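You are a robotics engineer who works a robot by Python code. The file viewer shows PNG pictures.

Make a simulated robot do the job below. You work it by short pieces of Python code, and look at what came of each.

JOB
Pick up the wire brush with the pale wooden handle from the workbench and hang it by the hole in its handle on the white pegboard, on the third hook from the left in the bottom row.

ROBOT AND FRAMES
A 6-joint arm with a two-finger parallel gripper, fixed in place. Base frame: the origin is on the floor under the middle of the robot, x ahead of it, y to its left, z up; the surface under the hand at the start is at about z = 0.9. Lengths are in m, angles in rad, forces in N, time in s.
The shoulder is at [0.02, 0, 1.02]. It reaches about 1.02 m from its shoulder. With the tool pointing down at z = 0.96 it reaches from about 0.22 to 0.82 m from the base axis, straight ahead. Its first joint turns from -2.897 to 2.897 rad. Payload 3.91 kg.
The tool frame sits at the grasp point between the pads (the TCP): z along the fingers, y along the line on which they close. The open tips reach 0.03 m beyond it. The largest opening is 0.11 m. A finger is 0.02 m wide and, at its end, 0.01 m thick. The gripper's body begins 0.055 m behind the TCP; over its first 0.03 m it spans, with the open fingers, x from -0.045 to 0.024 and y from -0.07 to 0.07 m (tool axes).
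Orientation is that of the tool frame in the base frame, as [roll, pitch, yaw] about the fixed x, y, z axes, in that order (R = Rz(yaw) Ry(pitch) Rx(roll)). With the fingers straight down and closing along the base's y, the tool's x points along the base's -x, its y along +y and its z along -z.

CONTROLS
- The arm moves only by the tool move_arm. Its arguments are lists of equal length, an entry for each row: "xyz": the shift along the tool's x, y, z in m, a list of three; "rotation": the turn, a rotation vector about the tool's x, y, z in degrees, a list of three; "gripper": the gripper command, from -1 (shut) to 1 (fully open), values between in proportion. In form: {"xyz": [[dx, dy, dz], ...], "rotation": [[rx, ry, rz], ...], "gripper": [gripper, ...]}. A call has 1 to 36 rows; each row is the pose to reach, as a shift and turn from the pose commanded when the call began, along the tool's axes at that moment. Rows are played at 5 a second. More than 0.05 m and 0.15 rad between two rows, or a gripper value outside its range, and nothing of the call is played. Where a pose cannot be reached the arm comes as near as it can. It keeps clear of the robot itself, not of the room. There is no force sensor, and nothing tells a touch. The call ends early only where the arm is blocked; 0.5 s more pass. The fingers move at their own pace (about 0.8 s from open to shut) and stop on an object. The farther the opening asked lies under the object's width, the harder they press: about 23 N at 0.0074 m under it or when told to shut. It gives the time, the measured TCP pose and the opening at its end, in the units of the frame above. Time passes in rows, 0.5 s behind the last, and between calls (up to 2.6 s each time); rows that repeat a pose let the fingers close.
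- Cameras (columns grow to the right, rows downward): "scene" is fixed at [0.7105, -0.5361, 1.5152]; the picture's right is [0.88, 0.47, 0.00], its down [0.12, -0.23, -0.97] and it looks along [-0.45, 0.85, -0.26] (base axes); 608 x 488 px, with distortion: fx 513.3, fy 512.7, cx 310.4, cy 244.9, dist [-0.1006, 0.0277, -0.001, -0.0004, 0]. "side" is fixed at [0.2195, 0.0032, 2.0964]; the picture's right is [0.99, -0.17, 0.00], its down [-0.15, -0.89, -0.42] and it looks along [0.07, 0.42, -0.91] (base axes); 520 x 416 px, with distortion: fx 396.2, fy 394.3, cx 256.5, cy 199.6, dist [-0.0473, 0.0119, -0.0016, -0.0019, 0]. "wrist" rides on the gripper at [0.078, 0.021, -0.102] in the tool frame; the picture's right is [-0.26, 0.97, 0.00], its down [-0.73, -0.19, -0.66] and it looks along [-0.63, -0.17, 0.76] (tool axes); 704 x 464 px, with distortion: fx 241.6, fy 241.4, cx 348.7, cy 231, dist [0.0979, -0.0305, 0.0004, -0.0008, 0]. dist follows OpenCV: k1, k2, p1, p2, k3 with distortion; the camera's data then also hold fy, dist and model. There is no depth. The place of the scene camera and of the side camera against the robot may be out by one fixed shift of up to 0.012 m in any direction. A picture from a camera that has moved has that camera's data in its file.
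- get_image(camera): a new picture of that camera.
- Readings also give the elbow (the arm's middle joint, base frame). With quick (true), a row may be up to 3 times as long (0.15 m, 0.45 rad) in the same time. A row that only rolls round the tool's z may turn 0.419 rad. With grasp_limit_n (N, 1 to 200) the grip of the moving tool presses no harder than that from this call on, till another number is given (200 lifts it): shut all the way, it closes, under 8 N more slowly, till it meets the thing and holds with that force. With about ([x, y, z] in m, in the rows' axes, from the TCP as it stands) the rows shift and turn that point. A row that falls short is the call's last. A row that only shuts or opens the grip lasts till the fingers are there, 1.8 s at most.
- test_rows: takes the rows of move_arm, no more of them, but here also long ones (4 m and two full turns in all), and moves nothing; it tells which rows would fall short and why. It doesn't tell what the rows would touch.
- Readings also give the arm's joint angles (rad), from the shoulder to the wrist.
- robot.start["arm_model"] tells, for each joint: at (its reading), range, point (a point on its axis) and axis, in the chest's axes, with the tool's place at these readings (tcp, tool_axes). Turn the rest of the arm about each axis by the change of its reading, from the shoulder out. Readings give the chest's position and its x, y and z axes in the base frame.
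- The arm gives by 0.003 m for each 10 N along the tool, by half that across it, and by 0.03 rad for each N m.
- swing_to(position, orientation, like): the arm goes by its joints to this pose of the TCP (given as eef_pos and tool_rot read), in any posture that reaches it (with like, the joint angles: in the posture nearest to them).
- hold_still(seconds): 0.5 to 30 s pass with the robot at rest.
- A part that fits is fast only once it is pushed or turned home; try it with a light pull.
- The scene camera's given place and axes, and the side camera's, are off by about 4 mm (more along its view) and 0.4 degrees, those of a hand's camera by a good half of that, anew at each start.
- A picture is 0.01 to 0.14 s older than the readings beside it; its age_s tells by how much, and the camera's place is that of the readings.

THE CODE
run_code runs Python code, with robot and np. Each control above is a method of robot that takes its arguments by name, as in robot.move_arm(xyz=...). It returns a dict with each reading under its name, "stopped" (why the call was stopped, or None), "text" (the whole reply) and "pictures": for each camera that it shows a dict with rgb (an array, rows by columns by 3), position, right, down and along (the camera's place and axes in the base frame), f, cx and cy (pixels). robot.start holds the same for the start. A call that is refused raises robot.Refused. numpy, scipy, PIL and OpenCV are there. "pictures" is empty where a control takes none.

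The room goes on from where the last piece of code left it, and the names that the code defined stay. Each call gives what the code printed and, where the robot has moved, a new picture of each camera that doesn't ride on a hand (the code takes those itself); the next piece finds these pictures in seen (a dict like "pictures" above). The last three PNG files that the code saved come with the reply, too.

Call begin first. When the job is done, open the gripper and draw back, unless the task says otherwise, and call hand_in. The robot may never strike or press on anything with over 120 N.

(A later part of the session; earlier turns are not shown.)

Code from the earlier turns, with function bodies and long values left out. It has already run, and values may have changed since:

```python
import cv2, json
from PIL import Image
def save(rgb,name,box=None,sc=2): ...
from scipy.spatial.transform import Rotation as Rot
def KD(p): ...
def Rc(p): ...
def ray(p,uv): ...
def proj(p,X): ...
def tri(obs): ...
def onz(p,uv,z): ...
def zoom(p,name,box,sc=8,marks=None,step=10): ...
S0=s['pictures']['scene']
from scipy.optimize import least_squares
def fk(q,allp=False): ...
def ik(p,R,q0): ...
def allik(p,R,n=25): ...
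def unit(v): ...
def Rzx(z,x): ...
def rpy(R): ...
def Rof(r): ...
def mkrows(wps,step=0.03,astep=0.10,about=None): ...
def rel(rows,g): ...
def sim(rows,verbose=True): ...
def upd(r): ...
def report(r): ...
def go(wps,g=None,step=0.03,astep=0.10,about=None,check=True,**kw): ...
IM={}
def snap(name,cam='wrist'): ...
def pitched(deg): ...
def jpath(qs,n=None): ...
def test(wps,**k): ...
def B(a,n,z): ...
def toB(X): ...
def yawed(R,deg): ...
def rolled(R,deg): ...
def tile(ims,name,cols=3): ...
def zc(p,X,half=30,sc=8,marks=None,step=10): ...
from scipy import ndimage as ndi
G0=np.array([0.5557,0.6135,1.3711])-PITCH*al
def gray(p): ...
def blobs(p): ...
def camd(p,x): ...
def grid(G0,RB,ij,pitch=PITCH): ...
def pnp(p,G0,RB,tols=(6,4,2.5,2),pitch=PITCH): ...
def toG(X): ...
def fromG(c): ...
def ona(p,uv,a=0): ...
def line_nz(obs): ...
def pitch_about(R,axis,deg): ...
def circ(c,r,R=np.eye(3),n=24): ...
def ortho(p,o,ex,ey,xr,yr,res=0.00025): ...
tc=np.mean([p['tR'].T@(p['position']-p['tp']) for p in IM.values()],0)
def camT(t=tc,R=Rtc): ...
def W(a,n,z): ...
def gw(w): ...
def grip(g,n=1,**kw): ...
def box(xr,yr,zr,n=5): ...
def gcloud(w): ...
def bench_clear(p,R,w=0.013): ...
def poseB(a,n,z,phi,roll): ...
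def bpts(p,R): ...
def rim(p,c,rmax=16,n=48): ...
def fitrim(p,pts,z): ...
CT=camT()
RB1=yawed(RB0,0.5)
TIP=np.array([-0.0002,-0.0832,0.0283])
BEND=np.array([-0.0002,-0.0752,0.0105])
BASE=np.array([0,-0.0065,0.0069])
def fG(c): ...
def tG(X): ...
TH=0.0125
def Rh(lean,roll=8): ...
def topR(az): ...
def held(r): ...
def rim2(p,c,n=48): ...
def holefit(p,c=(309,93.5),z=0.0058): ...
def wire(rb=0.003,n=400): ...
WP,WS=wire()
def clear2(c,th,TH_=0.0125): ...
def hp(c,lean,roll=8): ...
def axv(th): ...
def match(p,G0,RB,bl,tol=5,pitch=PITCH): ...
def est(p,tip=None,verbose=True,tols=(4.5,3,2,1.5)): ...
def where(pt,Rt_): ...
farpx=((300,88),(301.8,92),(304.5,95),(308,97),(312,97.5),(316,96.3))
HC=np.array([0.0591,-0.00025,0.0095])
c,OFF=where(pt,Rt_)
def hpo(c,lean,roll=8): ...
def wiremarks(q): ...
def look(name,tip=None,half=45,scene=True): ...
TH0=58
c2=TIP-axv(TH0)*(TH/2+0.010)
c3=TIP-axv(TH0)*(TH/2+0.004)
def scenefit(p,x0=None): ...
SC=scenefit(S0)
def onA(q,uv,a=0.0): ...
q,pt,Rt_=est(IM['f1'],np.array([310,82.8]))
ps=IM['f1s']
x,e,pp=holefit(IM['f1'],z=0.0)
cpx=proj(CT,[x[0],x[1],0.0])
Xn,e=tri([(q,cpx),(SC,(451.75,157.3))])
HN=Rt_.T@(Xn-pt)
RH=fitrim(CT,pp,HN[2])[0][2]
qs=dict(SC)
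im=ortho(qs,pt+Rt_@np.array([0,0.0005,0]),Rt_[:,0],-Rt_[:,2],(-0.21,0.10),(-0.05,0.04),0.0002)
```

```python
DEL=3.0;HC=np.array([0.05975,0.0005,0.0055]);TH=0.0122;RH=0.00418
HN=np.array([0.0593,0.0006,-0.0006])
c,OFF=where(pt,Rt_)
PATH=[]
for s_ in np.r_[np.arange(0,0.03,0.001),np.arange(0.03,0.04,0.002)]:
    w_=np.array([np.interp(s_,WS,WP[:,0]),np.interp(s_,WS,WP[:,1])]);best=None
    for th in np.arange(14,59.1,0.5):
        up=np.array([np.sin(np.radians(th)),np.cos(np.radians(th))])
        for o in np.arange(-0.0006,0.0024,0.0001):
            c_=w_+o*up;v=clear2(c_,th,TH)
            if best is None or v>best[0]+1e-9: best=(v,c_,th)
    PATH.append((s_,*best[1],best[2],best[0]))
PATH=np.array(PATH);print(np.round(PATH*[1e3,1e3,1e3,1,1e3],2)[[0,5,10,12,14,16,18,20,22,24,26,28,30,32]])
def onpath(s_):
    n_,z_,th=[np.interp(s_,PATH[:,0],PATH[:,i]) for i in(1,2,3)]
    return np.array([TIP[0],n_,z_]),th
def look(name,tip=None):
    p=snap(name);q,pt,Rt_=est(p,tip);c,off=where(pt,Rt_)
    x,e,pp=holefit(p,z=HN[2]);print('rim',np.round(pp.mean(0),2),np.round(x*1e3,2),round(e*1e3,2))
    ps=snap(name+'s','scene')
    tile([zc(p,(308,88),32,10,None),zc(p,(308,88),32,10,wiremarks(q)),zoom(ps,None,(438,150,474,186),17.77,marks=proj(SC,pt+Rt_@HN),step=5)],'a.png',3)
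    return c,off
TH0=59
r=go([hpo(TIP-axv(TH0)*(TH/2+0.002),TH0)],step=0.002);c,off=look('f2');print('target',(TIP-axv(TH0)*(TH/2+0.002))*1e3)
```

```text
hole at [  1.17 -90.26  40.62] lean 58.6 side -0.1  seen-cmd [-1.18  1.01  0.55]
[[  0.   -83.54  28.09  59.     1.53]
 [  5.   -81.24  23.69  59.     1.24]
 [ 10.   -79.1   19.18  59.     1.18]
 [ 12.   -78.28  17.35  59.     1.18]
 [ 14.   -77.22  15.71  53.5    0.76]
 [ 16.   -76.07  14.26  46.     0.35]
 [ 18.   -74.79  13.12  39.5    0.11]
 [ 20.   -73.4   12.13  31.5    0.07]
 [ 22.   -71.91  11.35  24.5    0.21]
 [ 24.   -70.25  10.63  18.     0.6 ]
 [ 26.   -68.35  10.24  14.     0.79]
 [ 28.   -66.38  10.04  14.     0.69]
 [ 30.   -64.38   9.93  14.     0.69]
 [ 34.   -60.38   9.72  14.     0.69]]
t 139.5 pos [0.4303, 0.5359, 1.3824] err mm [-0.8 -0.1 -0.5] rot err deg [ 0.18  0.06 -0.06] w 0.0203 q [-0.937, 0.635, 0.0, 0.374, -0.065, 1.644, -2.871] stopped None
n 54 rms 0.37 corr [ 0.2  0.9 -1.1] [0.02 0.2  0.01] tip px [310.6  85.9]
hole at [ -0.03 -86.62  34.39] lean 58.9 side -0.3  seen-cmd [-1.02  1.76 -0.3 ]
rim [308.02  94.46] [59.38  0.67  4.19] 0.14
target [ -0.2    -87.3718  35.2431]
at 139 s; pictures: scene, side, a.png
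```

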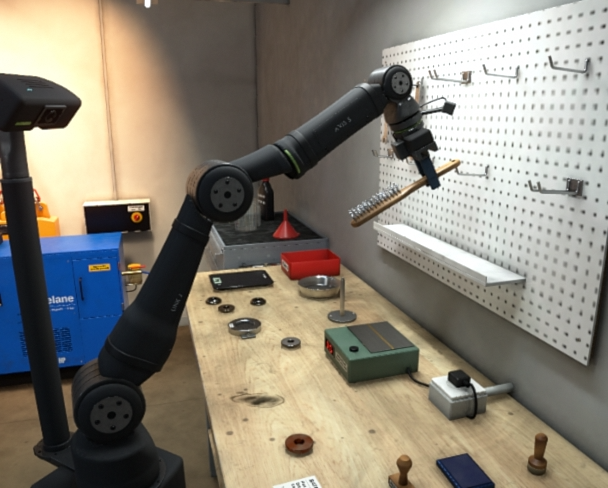

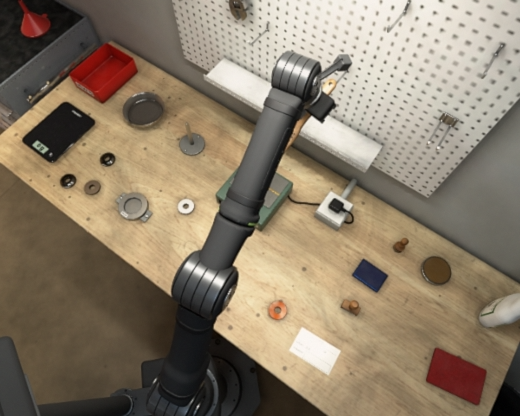

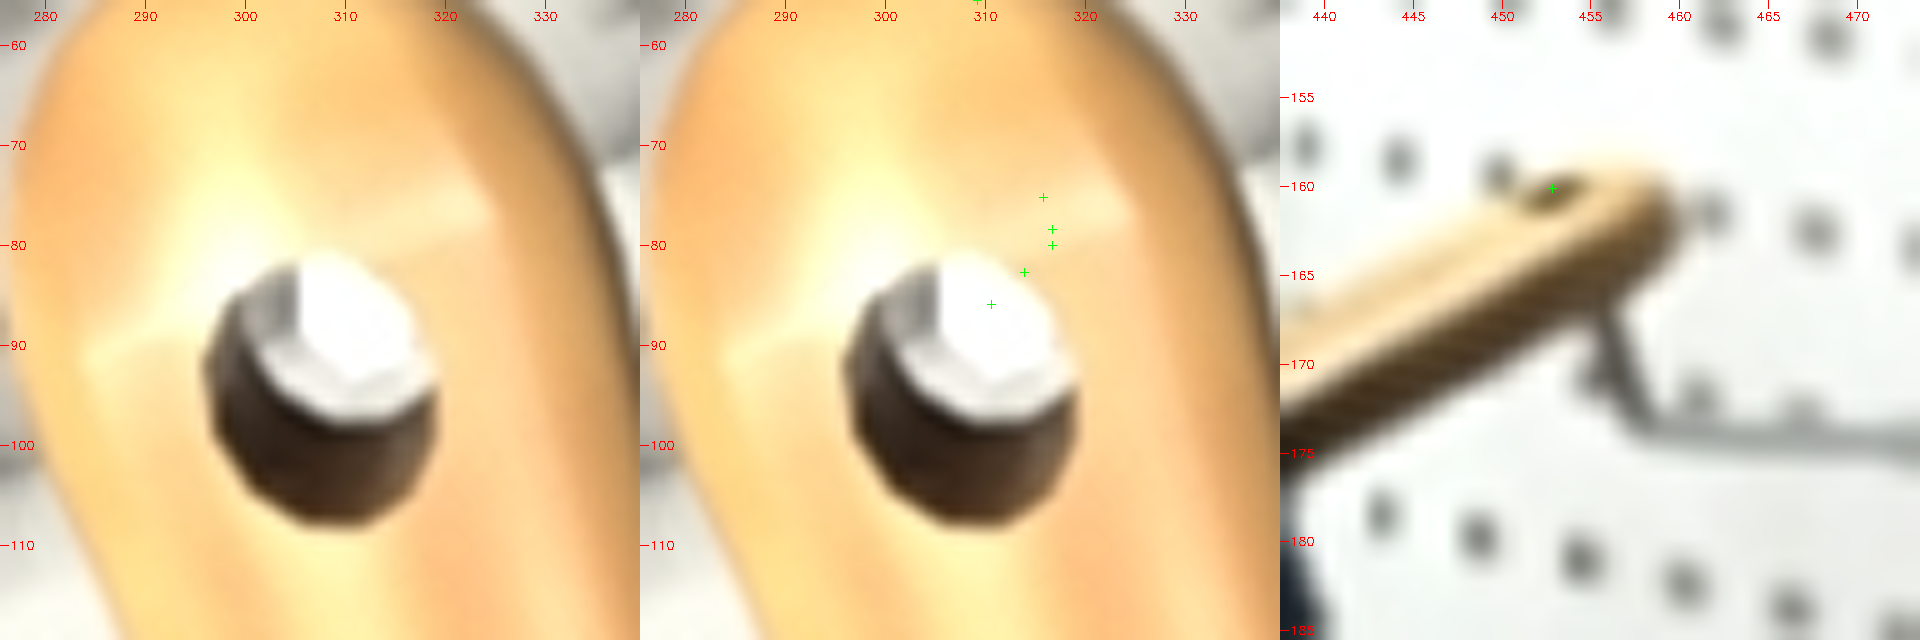

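```python
OFF=np.array([-0.0011,0.0015,0.0])
r=go([hpo(*onpath(0.0))],step=0.0015);c,off=look('f3');print('target',onpath(0.0))
rimshift=np.linalg.norm(holefit(IM['f3'],z=HN[2])[2].mean(0)-[308.0,94.55]);print(rimshift)
if rimshift<0.6:
    r=go([hpo(*onpath(0.008))],step=0.0015);c,off=look('f4');print('target',onpath(0.008))
```

```text
t 140.8 pos [0.4322, 0.5389, 1.3773] err mm [-1.2  0.5  1. ] rot err deg [ 0.18  0.06 -0.06] w 0.0203 q [-0.937, 0.634, 0.0, 0.394, -0.065, 1.625, -2.869] stopped None
n 50 rms 0.38 corr [ 0.3  0.7 -2. ] [0.04 0.28 0.12] tip px [308.8  88.2]
hole at [ -0.57 -83.63  27.72] lean 58.9 side -0.3  seen-cmd [-1.47  1.41 -0.37]
rim [307.91  94.62] [59.35  0.61  4.18] 0.16
target (array([-0.0002, -0.0835,  0.0281]), np.float64(59.0))
0.11238624839473371
t 142.2 pos [0.4354, 0.5409, 1.3701] err mm [-0.5 -0.1  0.9] rot err deg [ 0.18  0.06 -0.06] w 0.0203 q [-0.935, 0.634, 0.0, 0.414, -0.065, 1.606, -2.869] stopped None
n 53 rms 0.38 corr [ 1.3  1.3 -1.1] [0.04 0.26 0.03] tip px [305.6  93. ]
hole at [ -0.52 -80.04  20.68] lean 58.8 side -0.3  seen-cmd [-1.42  1.38 -0.32]
rim [308.29  94.8 ] [59.27  0.59  4.14] 0.3
target (array([-0.0002, -0.0799,  0.021 ]), np.float64(59.0))
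at 142 s; pictures: scene, side, a.png
```

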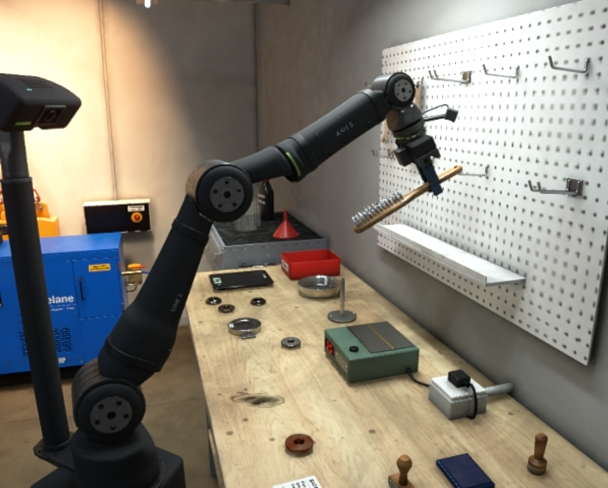

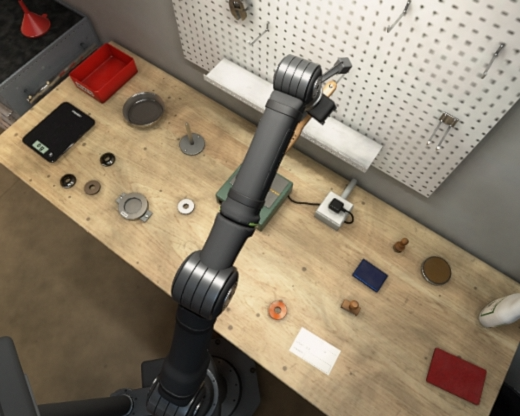

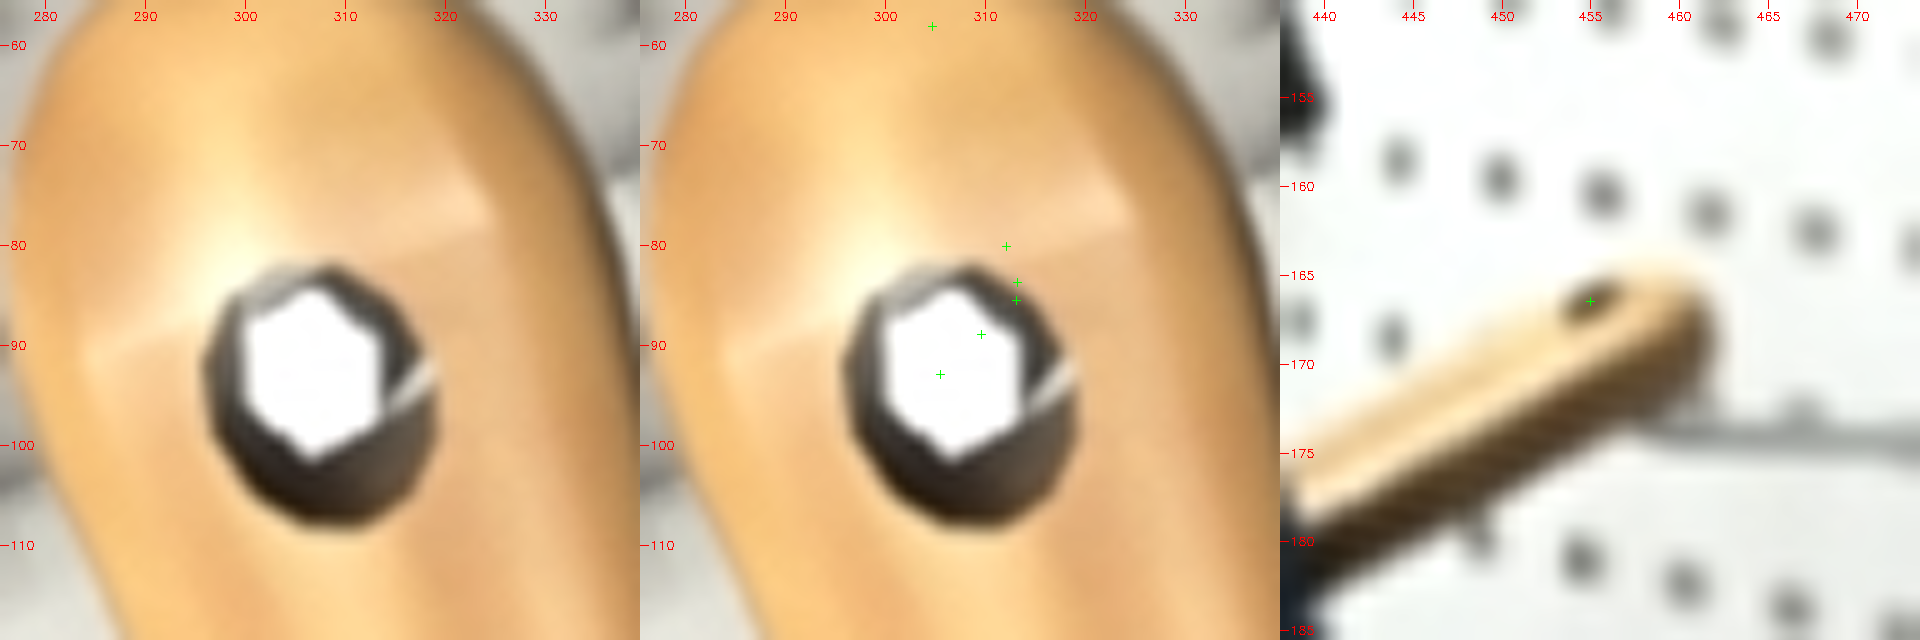

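```python
OFF=np.array([-0.0017,0.0014,-0.0003])
def run_s(s0,s1,ds=0.0004,astep=0.03):
    n=int(max(1,round(abs(s1-s0)/ds)))
    return go([hpo(*onpath(s_)) for s_ in np.linspace(s0,s1,n+1)[1:]],step=0.004,astep=astep,about=HC)
r=run_s(0.008,0.012,0.001)
r=run_s(0.012,0.015)
c,off=look('f5');print('target',onpath(0.015))
```

```text
t 143.2 pos [0.437, 0.5411, 1.366] err mm [-0.6 -0.7  0.1] rot err deg [ 0.18  0.06 -0.06] w 0.0203 q [-0.934, 0.634, 0.0, 0.421, -0.063, 1.599, -2.871] stopped None
t 145.0 pos [0.4403, 0.5459, 1.3559] err mm [-1.6 -0.2  1.1] rot err deg [-0.06 -0.07  0.27] w 0.0203 q [-0.937, 0.518, 0.0, 0.681, -0.089, 1.293, -2.861] stopped None
n 66 rms 0.45 corr [ 0.7  0.2 -0.2] [0.   0.16 0.14] tip px [296.3  91.5]
hole at [  0.86 -77.32  15.64] lean 49.5 side -0.3  seen-cmd [-0.64  0.76  0.4 ]
rim [307.89  95.46] [58.91  0.36  4.16] 0.25
target (array([-0.0002, -0.0767,  0.0149]), np.float64(49.5))
at 145 s; pictures: scene, side, a.png
```

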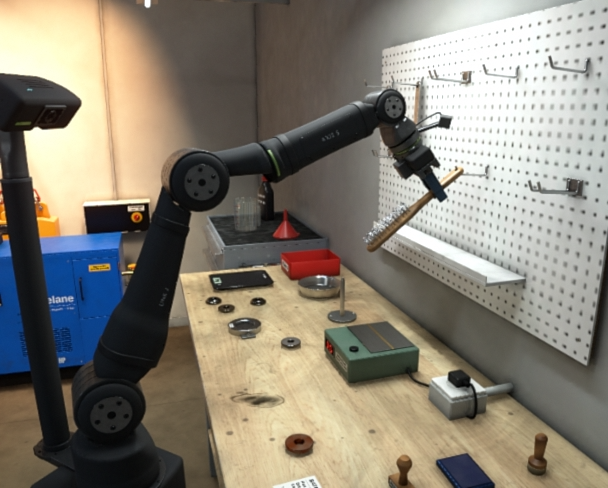

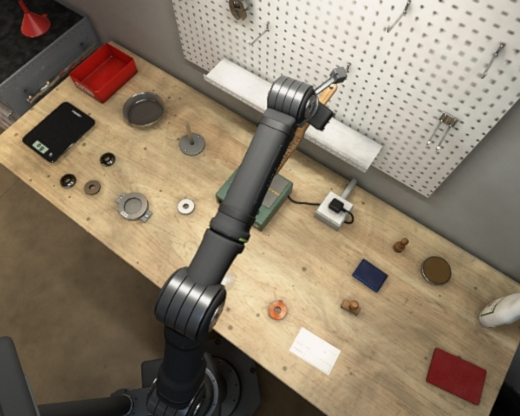

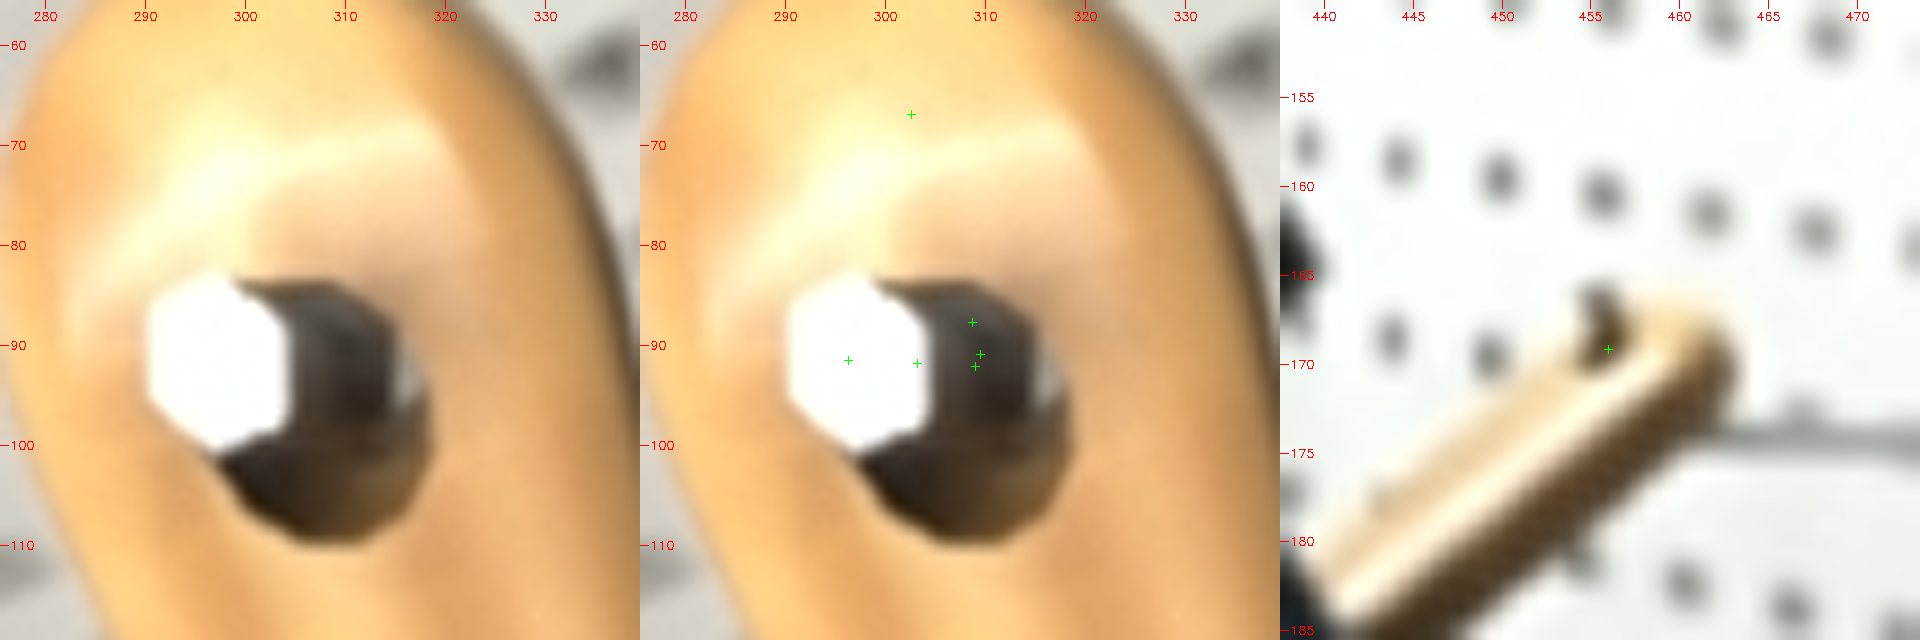

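```python
def woodness(p):
    g=np.asarray(p['rgb']).astype(float);return (g[...,0]-g[...,2])/(g.sum(2)/3+20)
def outline(p,ang=np.radians(np.arange(-200,21,6)),c=(307,86)):
    w=ndi.gaussian_filter(woodness(p),0.5);out=[]
    for a_ in ang:
        rr=np.arange(20,48,0.05);xs=c[0]+rr*np.cos(a_);ys=c[1]+rr*np.sin(a_)
        v=ndi.map_coordinates(w,[ys,xs],order=1);d=ndi.gaussian_filter1d(v,10,order=1);k=np.argmin(d[20:-20])+20;out.append((xs[k],ys[k]))
    return np.array(out)
def sides(p):
    w=ndi.gaussian_filter(woodness(p),0.5);out=[]
    for v_ in range(100,170,8):
        cx=307+(v_-90)*0.33
        for sg in(-1,1):
            rr=np.arange(12,42,0.05);xs=cx+sg*rr
            v=ndi.map_coordinates(w,[np.full_like(xs,v_),xs],order=1);d=ndi.gaussian_filter1d(v,10,order=1);k=np.argmin(d[20:-20])+20;out.append((xs[k],v_))
    return np.array(out)
for k in ('d9','f1','f2','f3','f4','f5'):
    o=outline(IM[k]);P=np.array([onz(CT,uv,0.005)[:2] for uv in o])
    r_=least_squares(lambda x:np.linalg.norm(P-x[:2],axis=1)-x[2],[0.06,0,0.012],loss='soft_l1',f_scale=0.0002)
    print(k,np.round(r_.x*1e3,2),np.round(np.std(r_.fun)*1e3,2))
tile([zc(IM[k],(308,88),48,8,outline(IM['f2'])) for k in('f4','f5')],'a.png',2)
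ims=[]
for k in('f1','f4','f5'):
    q,pt,Rt_=est(IM[k],verbose=False);qs=dict(SC);qs['rgb']=IM[k+'s']['rgb']
    ims.append(ortho(qs,pt+Rt_@np.array([0,0.0005,0]),Rt_[:,0],-Rt_[:,2],(-0.21,0.10),(-0.045,0.025),0.0002))
tile(ims,'b.png',1)
```

```text
d9 [61.12  1.12 11.43] 0.36
f1 [60.41  0.25 11.68] 0.21
f2 [60.38  0.22 11.7 ] 0.21
f3 [60.39  0.23 11.68] 0.21
f4 [60.39  0.22 11.67] 0.21
f5 [60.25 -0.13 11.81] 0.21
at 145 s; pictures: a.png, b.png
```

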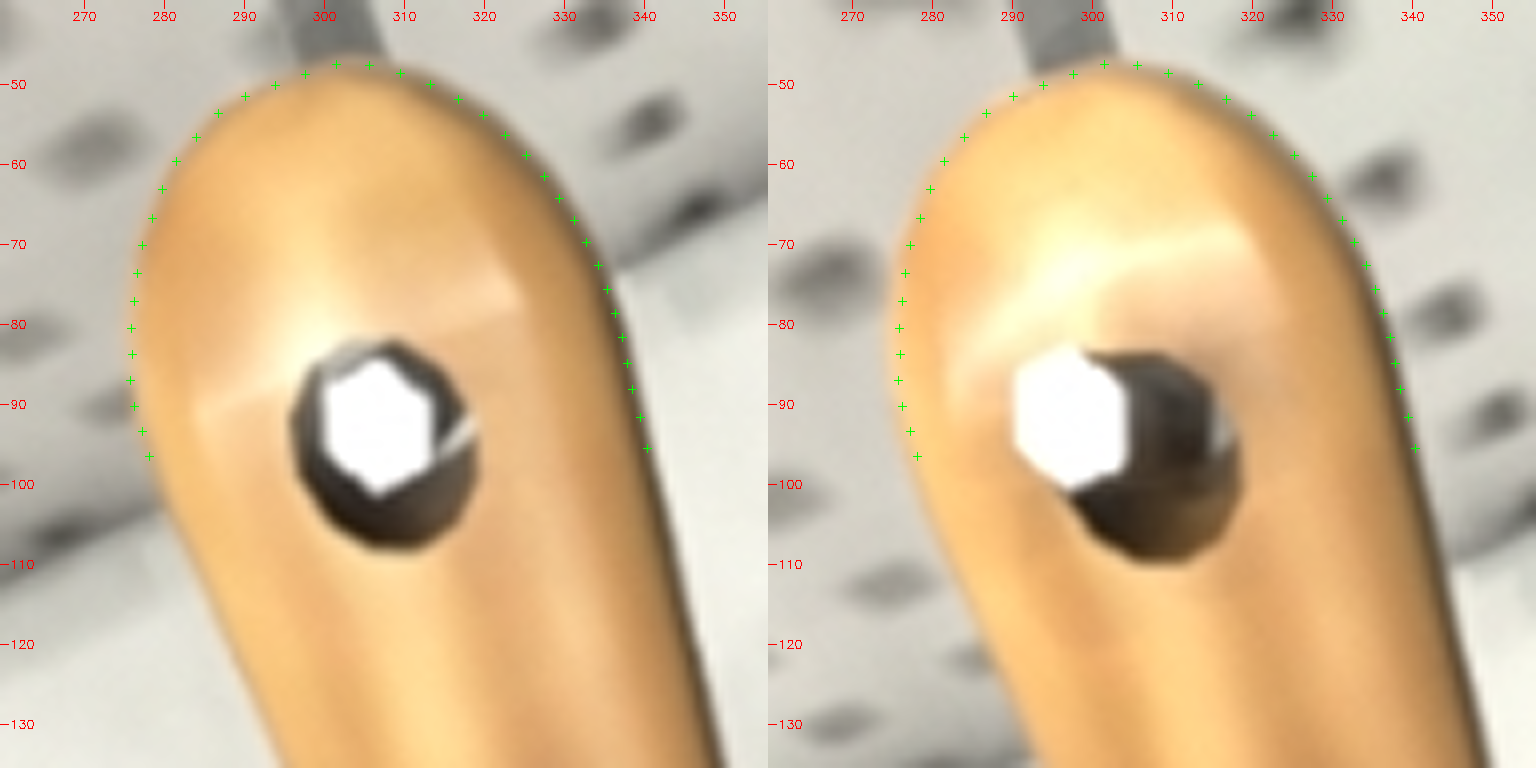

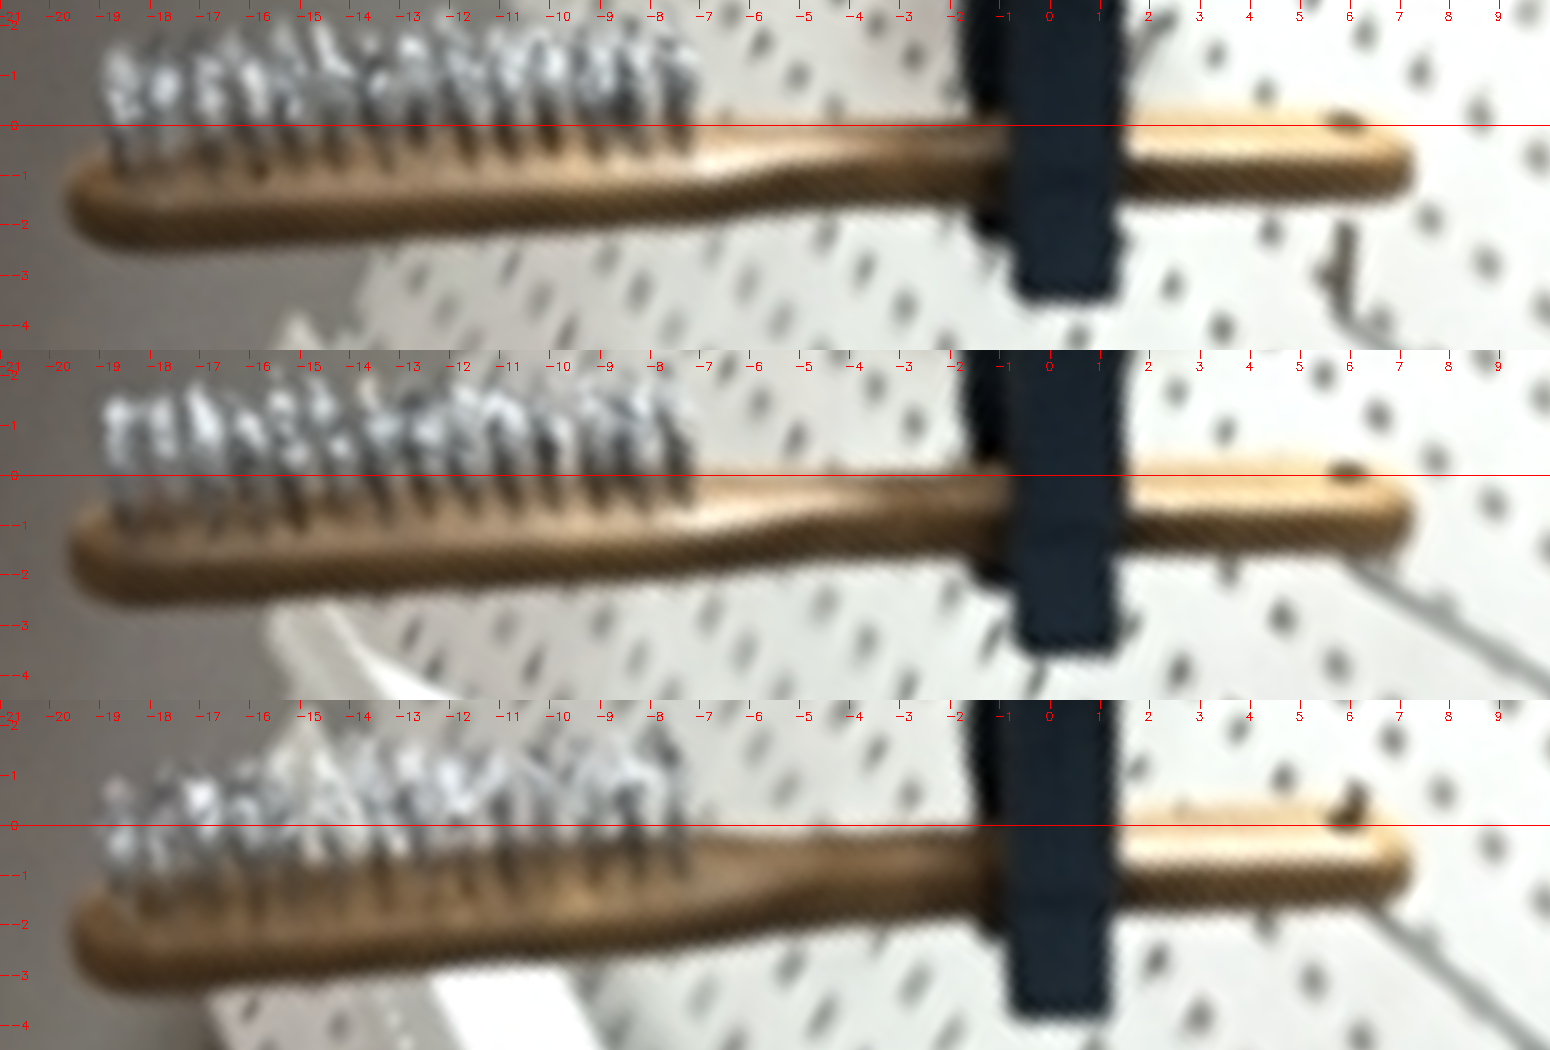

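```python
PV=np.array([0.008,0,0.007]);HC0=np.array([0.05975,0.0005,0.0055]);HN0=np.array([0.0593,0.0006,-0.0006])
def track(p):
    global HC,HN,DEL
    o=outline(p);P=np.array([onz(CT,uv,0.005)[:2] for uv in o])
    r_=least_squares(lambda x:np.linalg.norm(P-x[:2],axis=1)-x[2],[0.06,0,0.012],loss='soft_l1',f_scale=0.0002).x
    k=0.01168/r_[2];dz1=(k-1)*0.1066;dz2=(r_[1]-0.00023)/0.19;dz=0.6*dz1+0.4*dz2
    k=1+dz/0.1066
    cen=tc+(np.r_[r_[:2],0.005]-tc)*k
    d=cen-np.array([0.06039,0.00023,0.005])
    dl=np.degrees(-dz/0.0524)
    Rp=Rot.from_rotvec([0,np.radians(dl),0]).as_matrix()
    DEL=3.0+dl;HC=HC0+d;HN=HC+Rp@(HN0-HC0)
    print('track dz %.2f %.2f'%(dz1*1e3,dz2*1e3),'d',np.round(d*1e3,2),'DEL %.1f'%DEL)
def gaps(c,th,rw=0.0024):
    ax=np.array([np.cos(np.radians(th)),-np.sin(np.radians(th))]);up=np.array([-ax[1],ax[0]])
    d=WP-c;z=d@ax;x=d@up
    far=np.hypot(z-TH/2,x-RH).min()-rw;near=np.hypot(z+TH/2,x-RH).min()-rw
    m=np.abs(z)<=TH/2;low=(x[m]+RH).min()-rw
    return np.round(np.array([far,near,low])*1e3,2)
def look(name,tip=None,new=True):
    p=snap(name) if new else IM[name]
    track(p);q,pt,Rt_=est(p,tip);c,off=where(pt,Rt_)
    ax=(Rt_@np.array([np.sin(np.radians(DEL)),0,np.cos(np.radians(DEL))]))@RB1;th=np.degrees(np.arctan2(-ax[2],ax[1]))
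    print('gaps far/near/low',gaps(c[1:],th))
    ps=snap(name+'s','scene') if new else IM[name+'s']
    tile([zc(p,(303,85),40,8,None),zc(p,(303,85),40,8,wiremarks(q)),zoom(ps,None,(440,152,480,192),16,marks=proj(SC,pt+Rt_@HN),step=5)],'a.png',3)
    return c,off,th
c,off,th=look('f5',np.array([297.3,91.9]),new=False)
for s_ in (0.012,0.014,0.015,0.016,0.018,0.02,0.022,0.024,0.026):
    c_,th_=onpath(s_);print(s_,np.round(c_*1e3,1),th_,gaps(c_[1:],th_))
```

```text
track dz -1.21 -1.90 d [ 0.09 -0.07 -1.49] DEL 4.6
n 66 rms 0.45 corr [0.5 0.4 0. ] [-0.06  0.12  0.12] tip px [297.1  91.9]
hole at [  0.65 -78.02  17.01] lean 47.9 side -0.1  seen-cmd [-0.81  0.87  0.52]
gaps far/near/low [ 2.6  -0.2  -0.09]
0.012 [ -0.2 -78.3  17.4] 59.0 [1.56 1.03 1.08]
0.014 [ -0.2 -77.2  15.7] 53.5 [0.65 0.68 0.61]
0.015 [ -0.2 -76.7  14.9] 49.5 [0.41 0.38 0.38]
0.016 [ -0.2 -76.1  14.3] 46.0 [0.21 0.22 0.2 ]
0.018 [ -0.2 -74.8  13.1] 39.500000000000014 [-0.03  0.09 -0.04]
0.02 [ -0.2 -73.4  12.1] 31.5 [ 0.08 -0.08 -0.07]
0.022 [ -0.2 -71.9  11.4] 24.5 [0.28 0.06 0.07]
0.024 [ -0.2 -70.2  10.6] 18.0 [0.45 0.46 0.48]
0.026 [ -0.2 -68.3  10.2] 14.0 [0.64 1.53 0.66]
at 145 s; pictures: a.png
```

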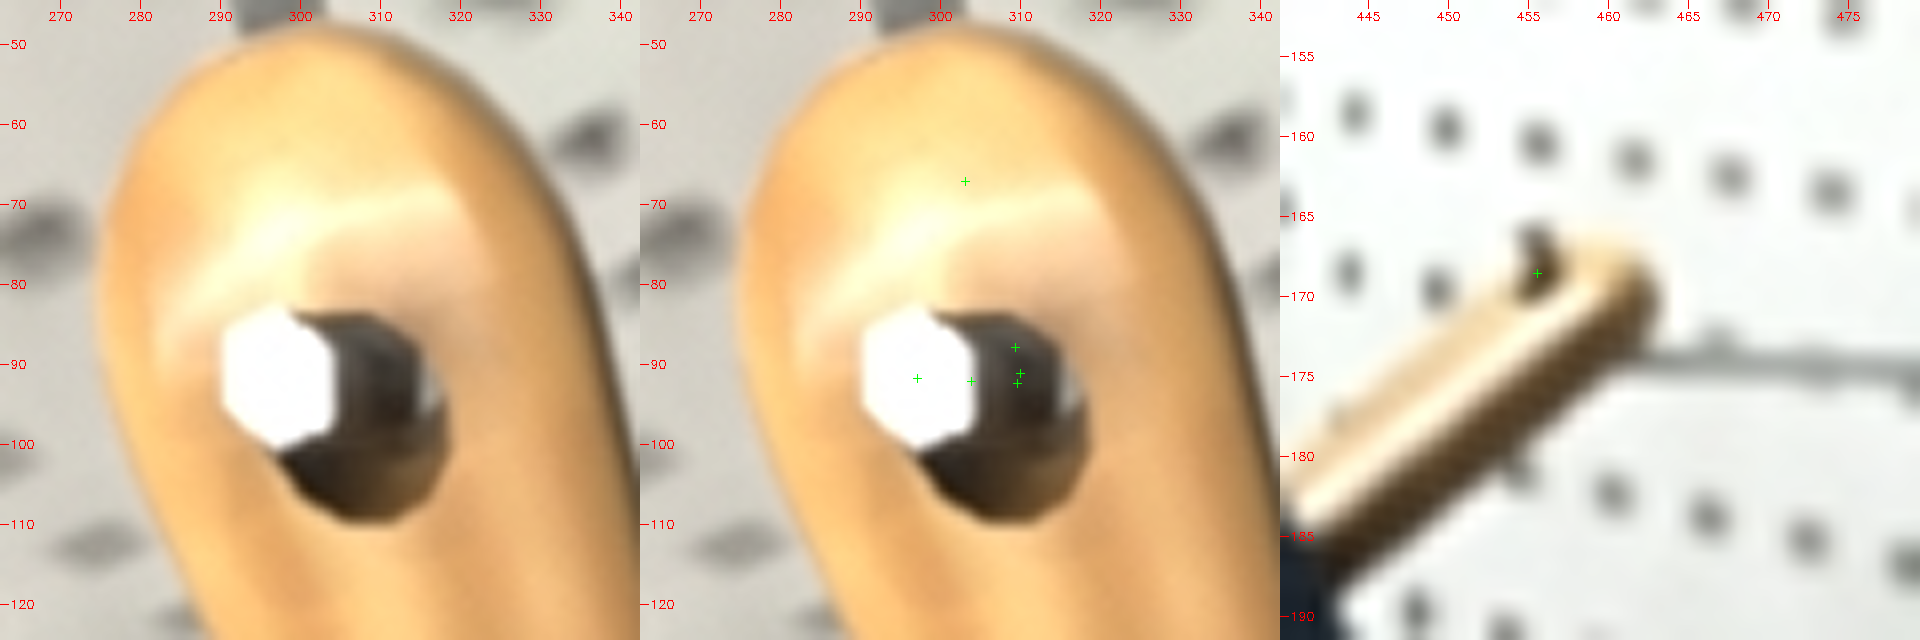

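```python
OFF=np.array([-0.0011,0.0011,0.0002])
A0=TIP[0]
r=go([hpo([A0,-0.0779,0.0168],55.5)],step=0.004,astep=0.025,about=HC)
c,off,th=look('f6')
OFF=0.5*OFF+0.5*off
r=go([hpo([A0,-0.0770,0.0153],54.5)],step=0.0005,astep=0.025,about=HC)
c,off,th=look('f7')
```

```text
t 146.7 pos [0.4389, 0.5425, 1.3622] err mm [ 0.2 -1.2  0.5] rot err deg [-0.13 -0.16 -0.12] w 0.0203 q [-0.934, 0.607, 0.0, 0.487, -0.065, 1.527, -2.871] stopped None
track dz -2.51 -3.23 d [ 0.02 -0.06 -2.8 ] DEL 6.1
n 54 rms 0.38 corr [ 0.4 -0.4 -0.6] [-0.01  0.22  0.03] tip px [299.3  96.6]
hole at [  0.25 -78.39  16.76] lean 54.0 side -0.1  seen-cmd [-0.67  1.33 -0.94]
gaps far/near/low [1.57 0.1  0.98]
t 147.7 pos [0.4377, 0.5443, 1.3605] err mm [-1.8 -0.4  0.4] rot err deg [ 0.07 -0.27 -0.13] w 0.0203 q [-0.934, 0.611, 0.0, 0.482, -0.061, 1.534, -2.869] stopped None
track dz -3.30 -4.69 d [ 0.03 -0.12 -3.86] DEL 7.2
n 53 rms 0.39 corr [ 0.7  0.6 -1.6] [-0.03  0.34  0.06] tip px [300.9  97.8]
hole at [ -0.54 -77.98  16.52] lean 53.1 side -0.0  seen-cmd [-1.19  0.74 -0.08]
gaps far/near/low [1.47 0.28 0.7 ]
at 148 s; pictures: scene, side, a.png
```

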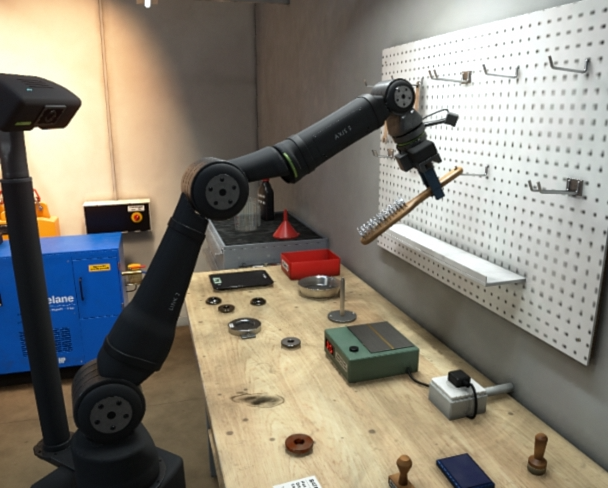

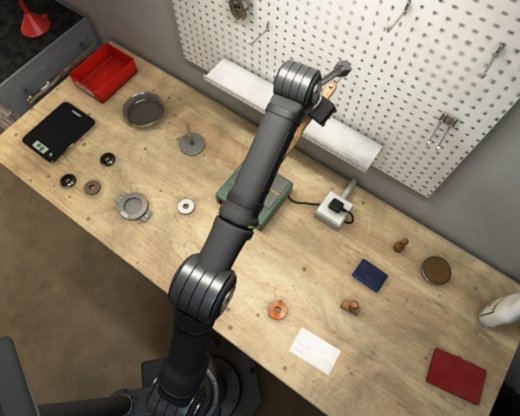

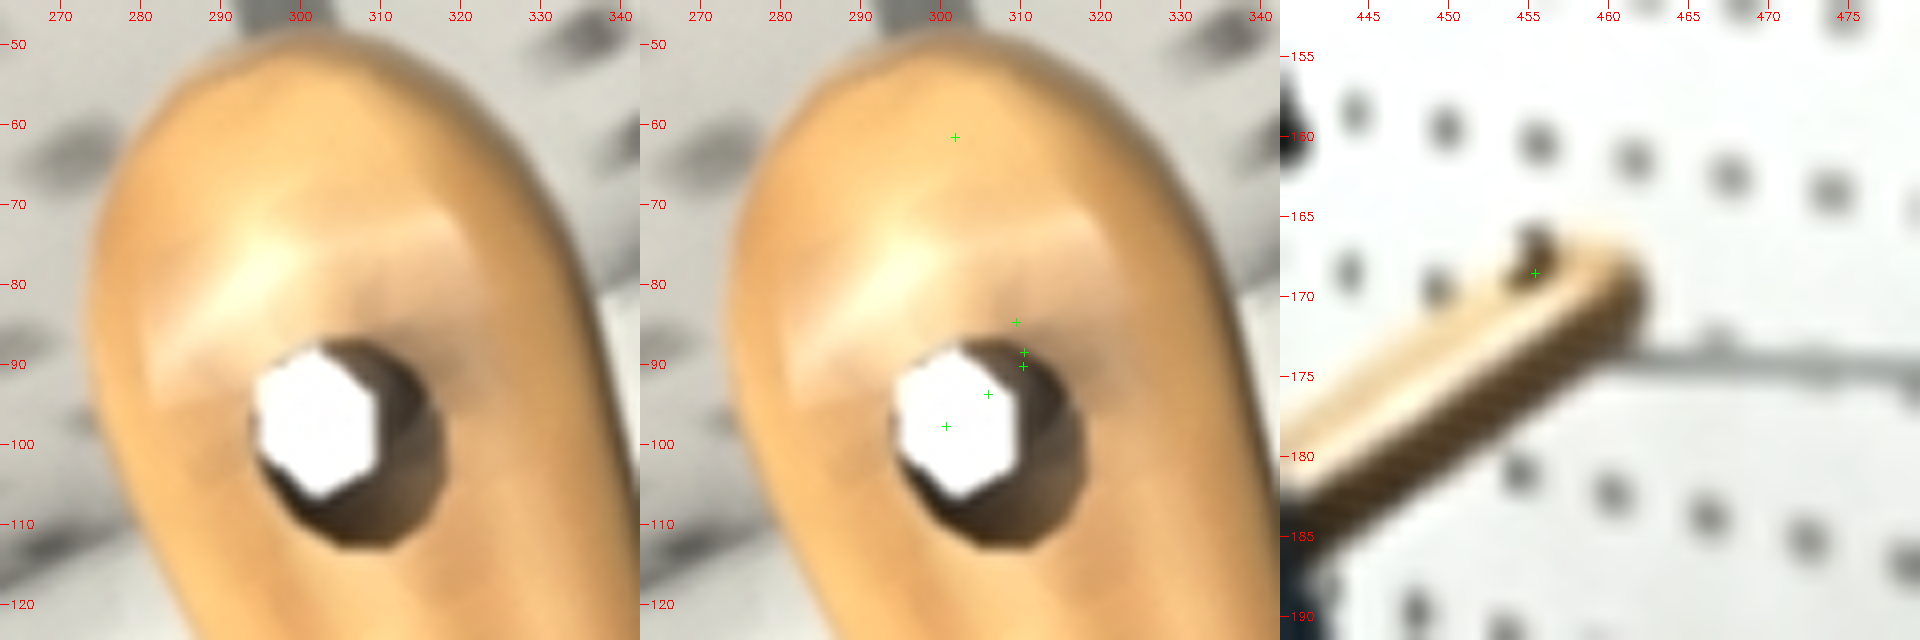

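```python
p=IM['f7']
q,pt,Rt_=est(p,np.array([302.0,97.2]));c,off=where(pt,Rt_)
pp=rim2(p,(306,100));pp=rim2(p,pp.mean(0))
keep=np.linalg.norm(pp-[302,97],axis=1)>10.5
for z in (HN[2]-0.001,HN[2],HN[2]+0.001):
    x,e=fitrim(CT,pp[keep],z);print(round(z*1e3,1),np.round(x*1e3,2),round(e*1e3,2))
print('HN',HN*1e3)
Rb_=Rot.from_rotvec([0,np.radians(DEL),0]).as_matrix()
mk=np.r_[proj(CT,circ(HN,RH,Rb_)),proj(CT,circ(HN+Rb_[:,2]*TH,RH,Rb_,12))]
W3=np.array([Rt_.T@(fG([TIP[0],*w_])-pt) for w_ in WP]);Wb=(W3-HC)@Rb_
for zz in (-TH/2,-0.003,0,0.003,TH/2):
    k=np.argmin(np.abs(Wb[:,2]-zz));print('wire in hole frame',np.round(Wb[k]*1e3,2))
tile([zc(p,(305,98),20,20,mk),zc(p,(305,98),20,20,pp[keep])],'a.png',2)
ims=[]
for k in('f4','f5','f6','f7'):
    q_,pt_,R_=est(IM[k],verbose=False);qs=dict(SC);qs['rgb']=IM[k+'s']['rgb']
    ims.append(ortho(qs,pt_+R_@np.array([0,0.0005,0]),R_[:,0],-R_[:,2],(-0.21,0.10),(-0.045,0.025),0.0002))
tile(ims,'b.png',1)
```

```text
n 53 rms 0.4 corr [ 0.3  0.5 -1.4] [-0.04  0.25  0.  ] tip px [301.8  97.3]
hole at [ -0.83 -78.06  16.69] lean 53.1 side 0.1  seen-cmd [-1.48  0.66  0.09]
-5.4 [58.84  0.66  4.09] 0.05
-4.4 [58.66  0.45  4.14] 0.05
-3.4 [58.47  0.24  4.18] 0.05
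HN [58.8842  0.4839 -4.4077]
wire in hole frame [ 1.52  0.43 -6.13]
wire in hole frame [ 0.81  0.53 -2.94]
wire in hole frame [ 0.17  0.62 -0.04]
wire in hole frame [-0.51  0.71  3.  ]
wire in hole frame [-0.97  0.77  6.15]
at 148 s; pictures: a.png, b.png
```

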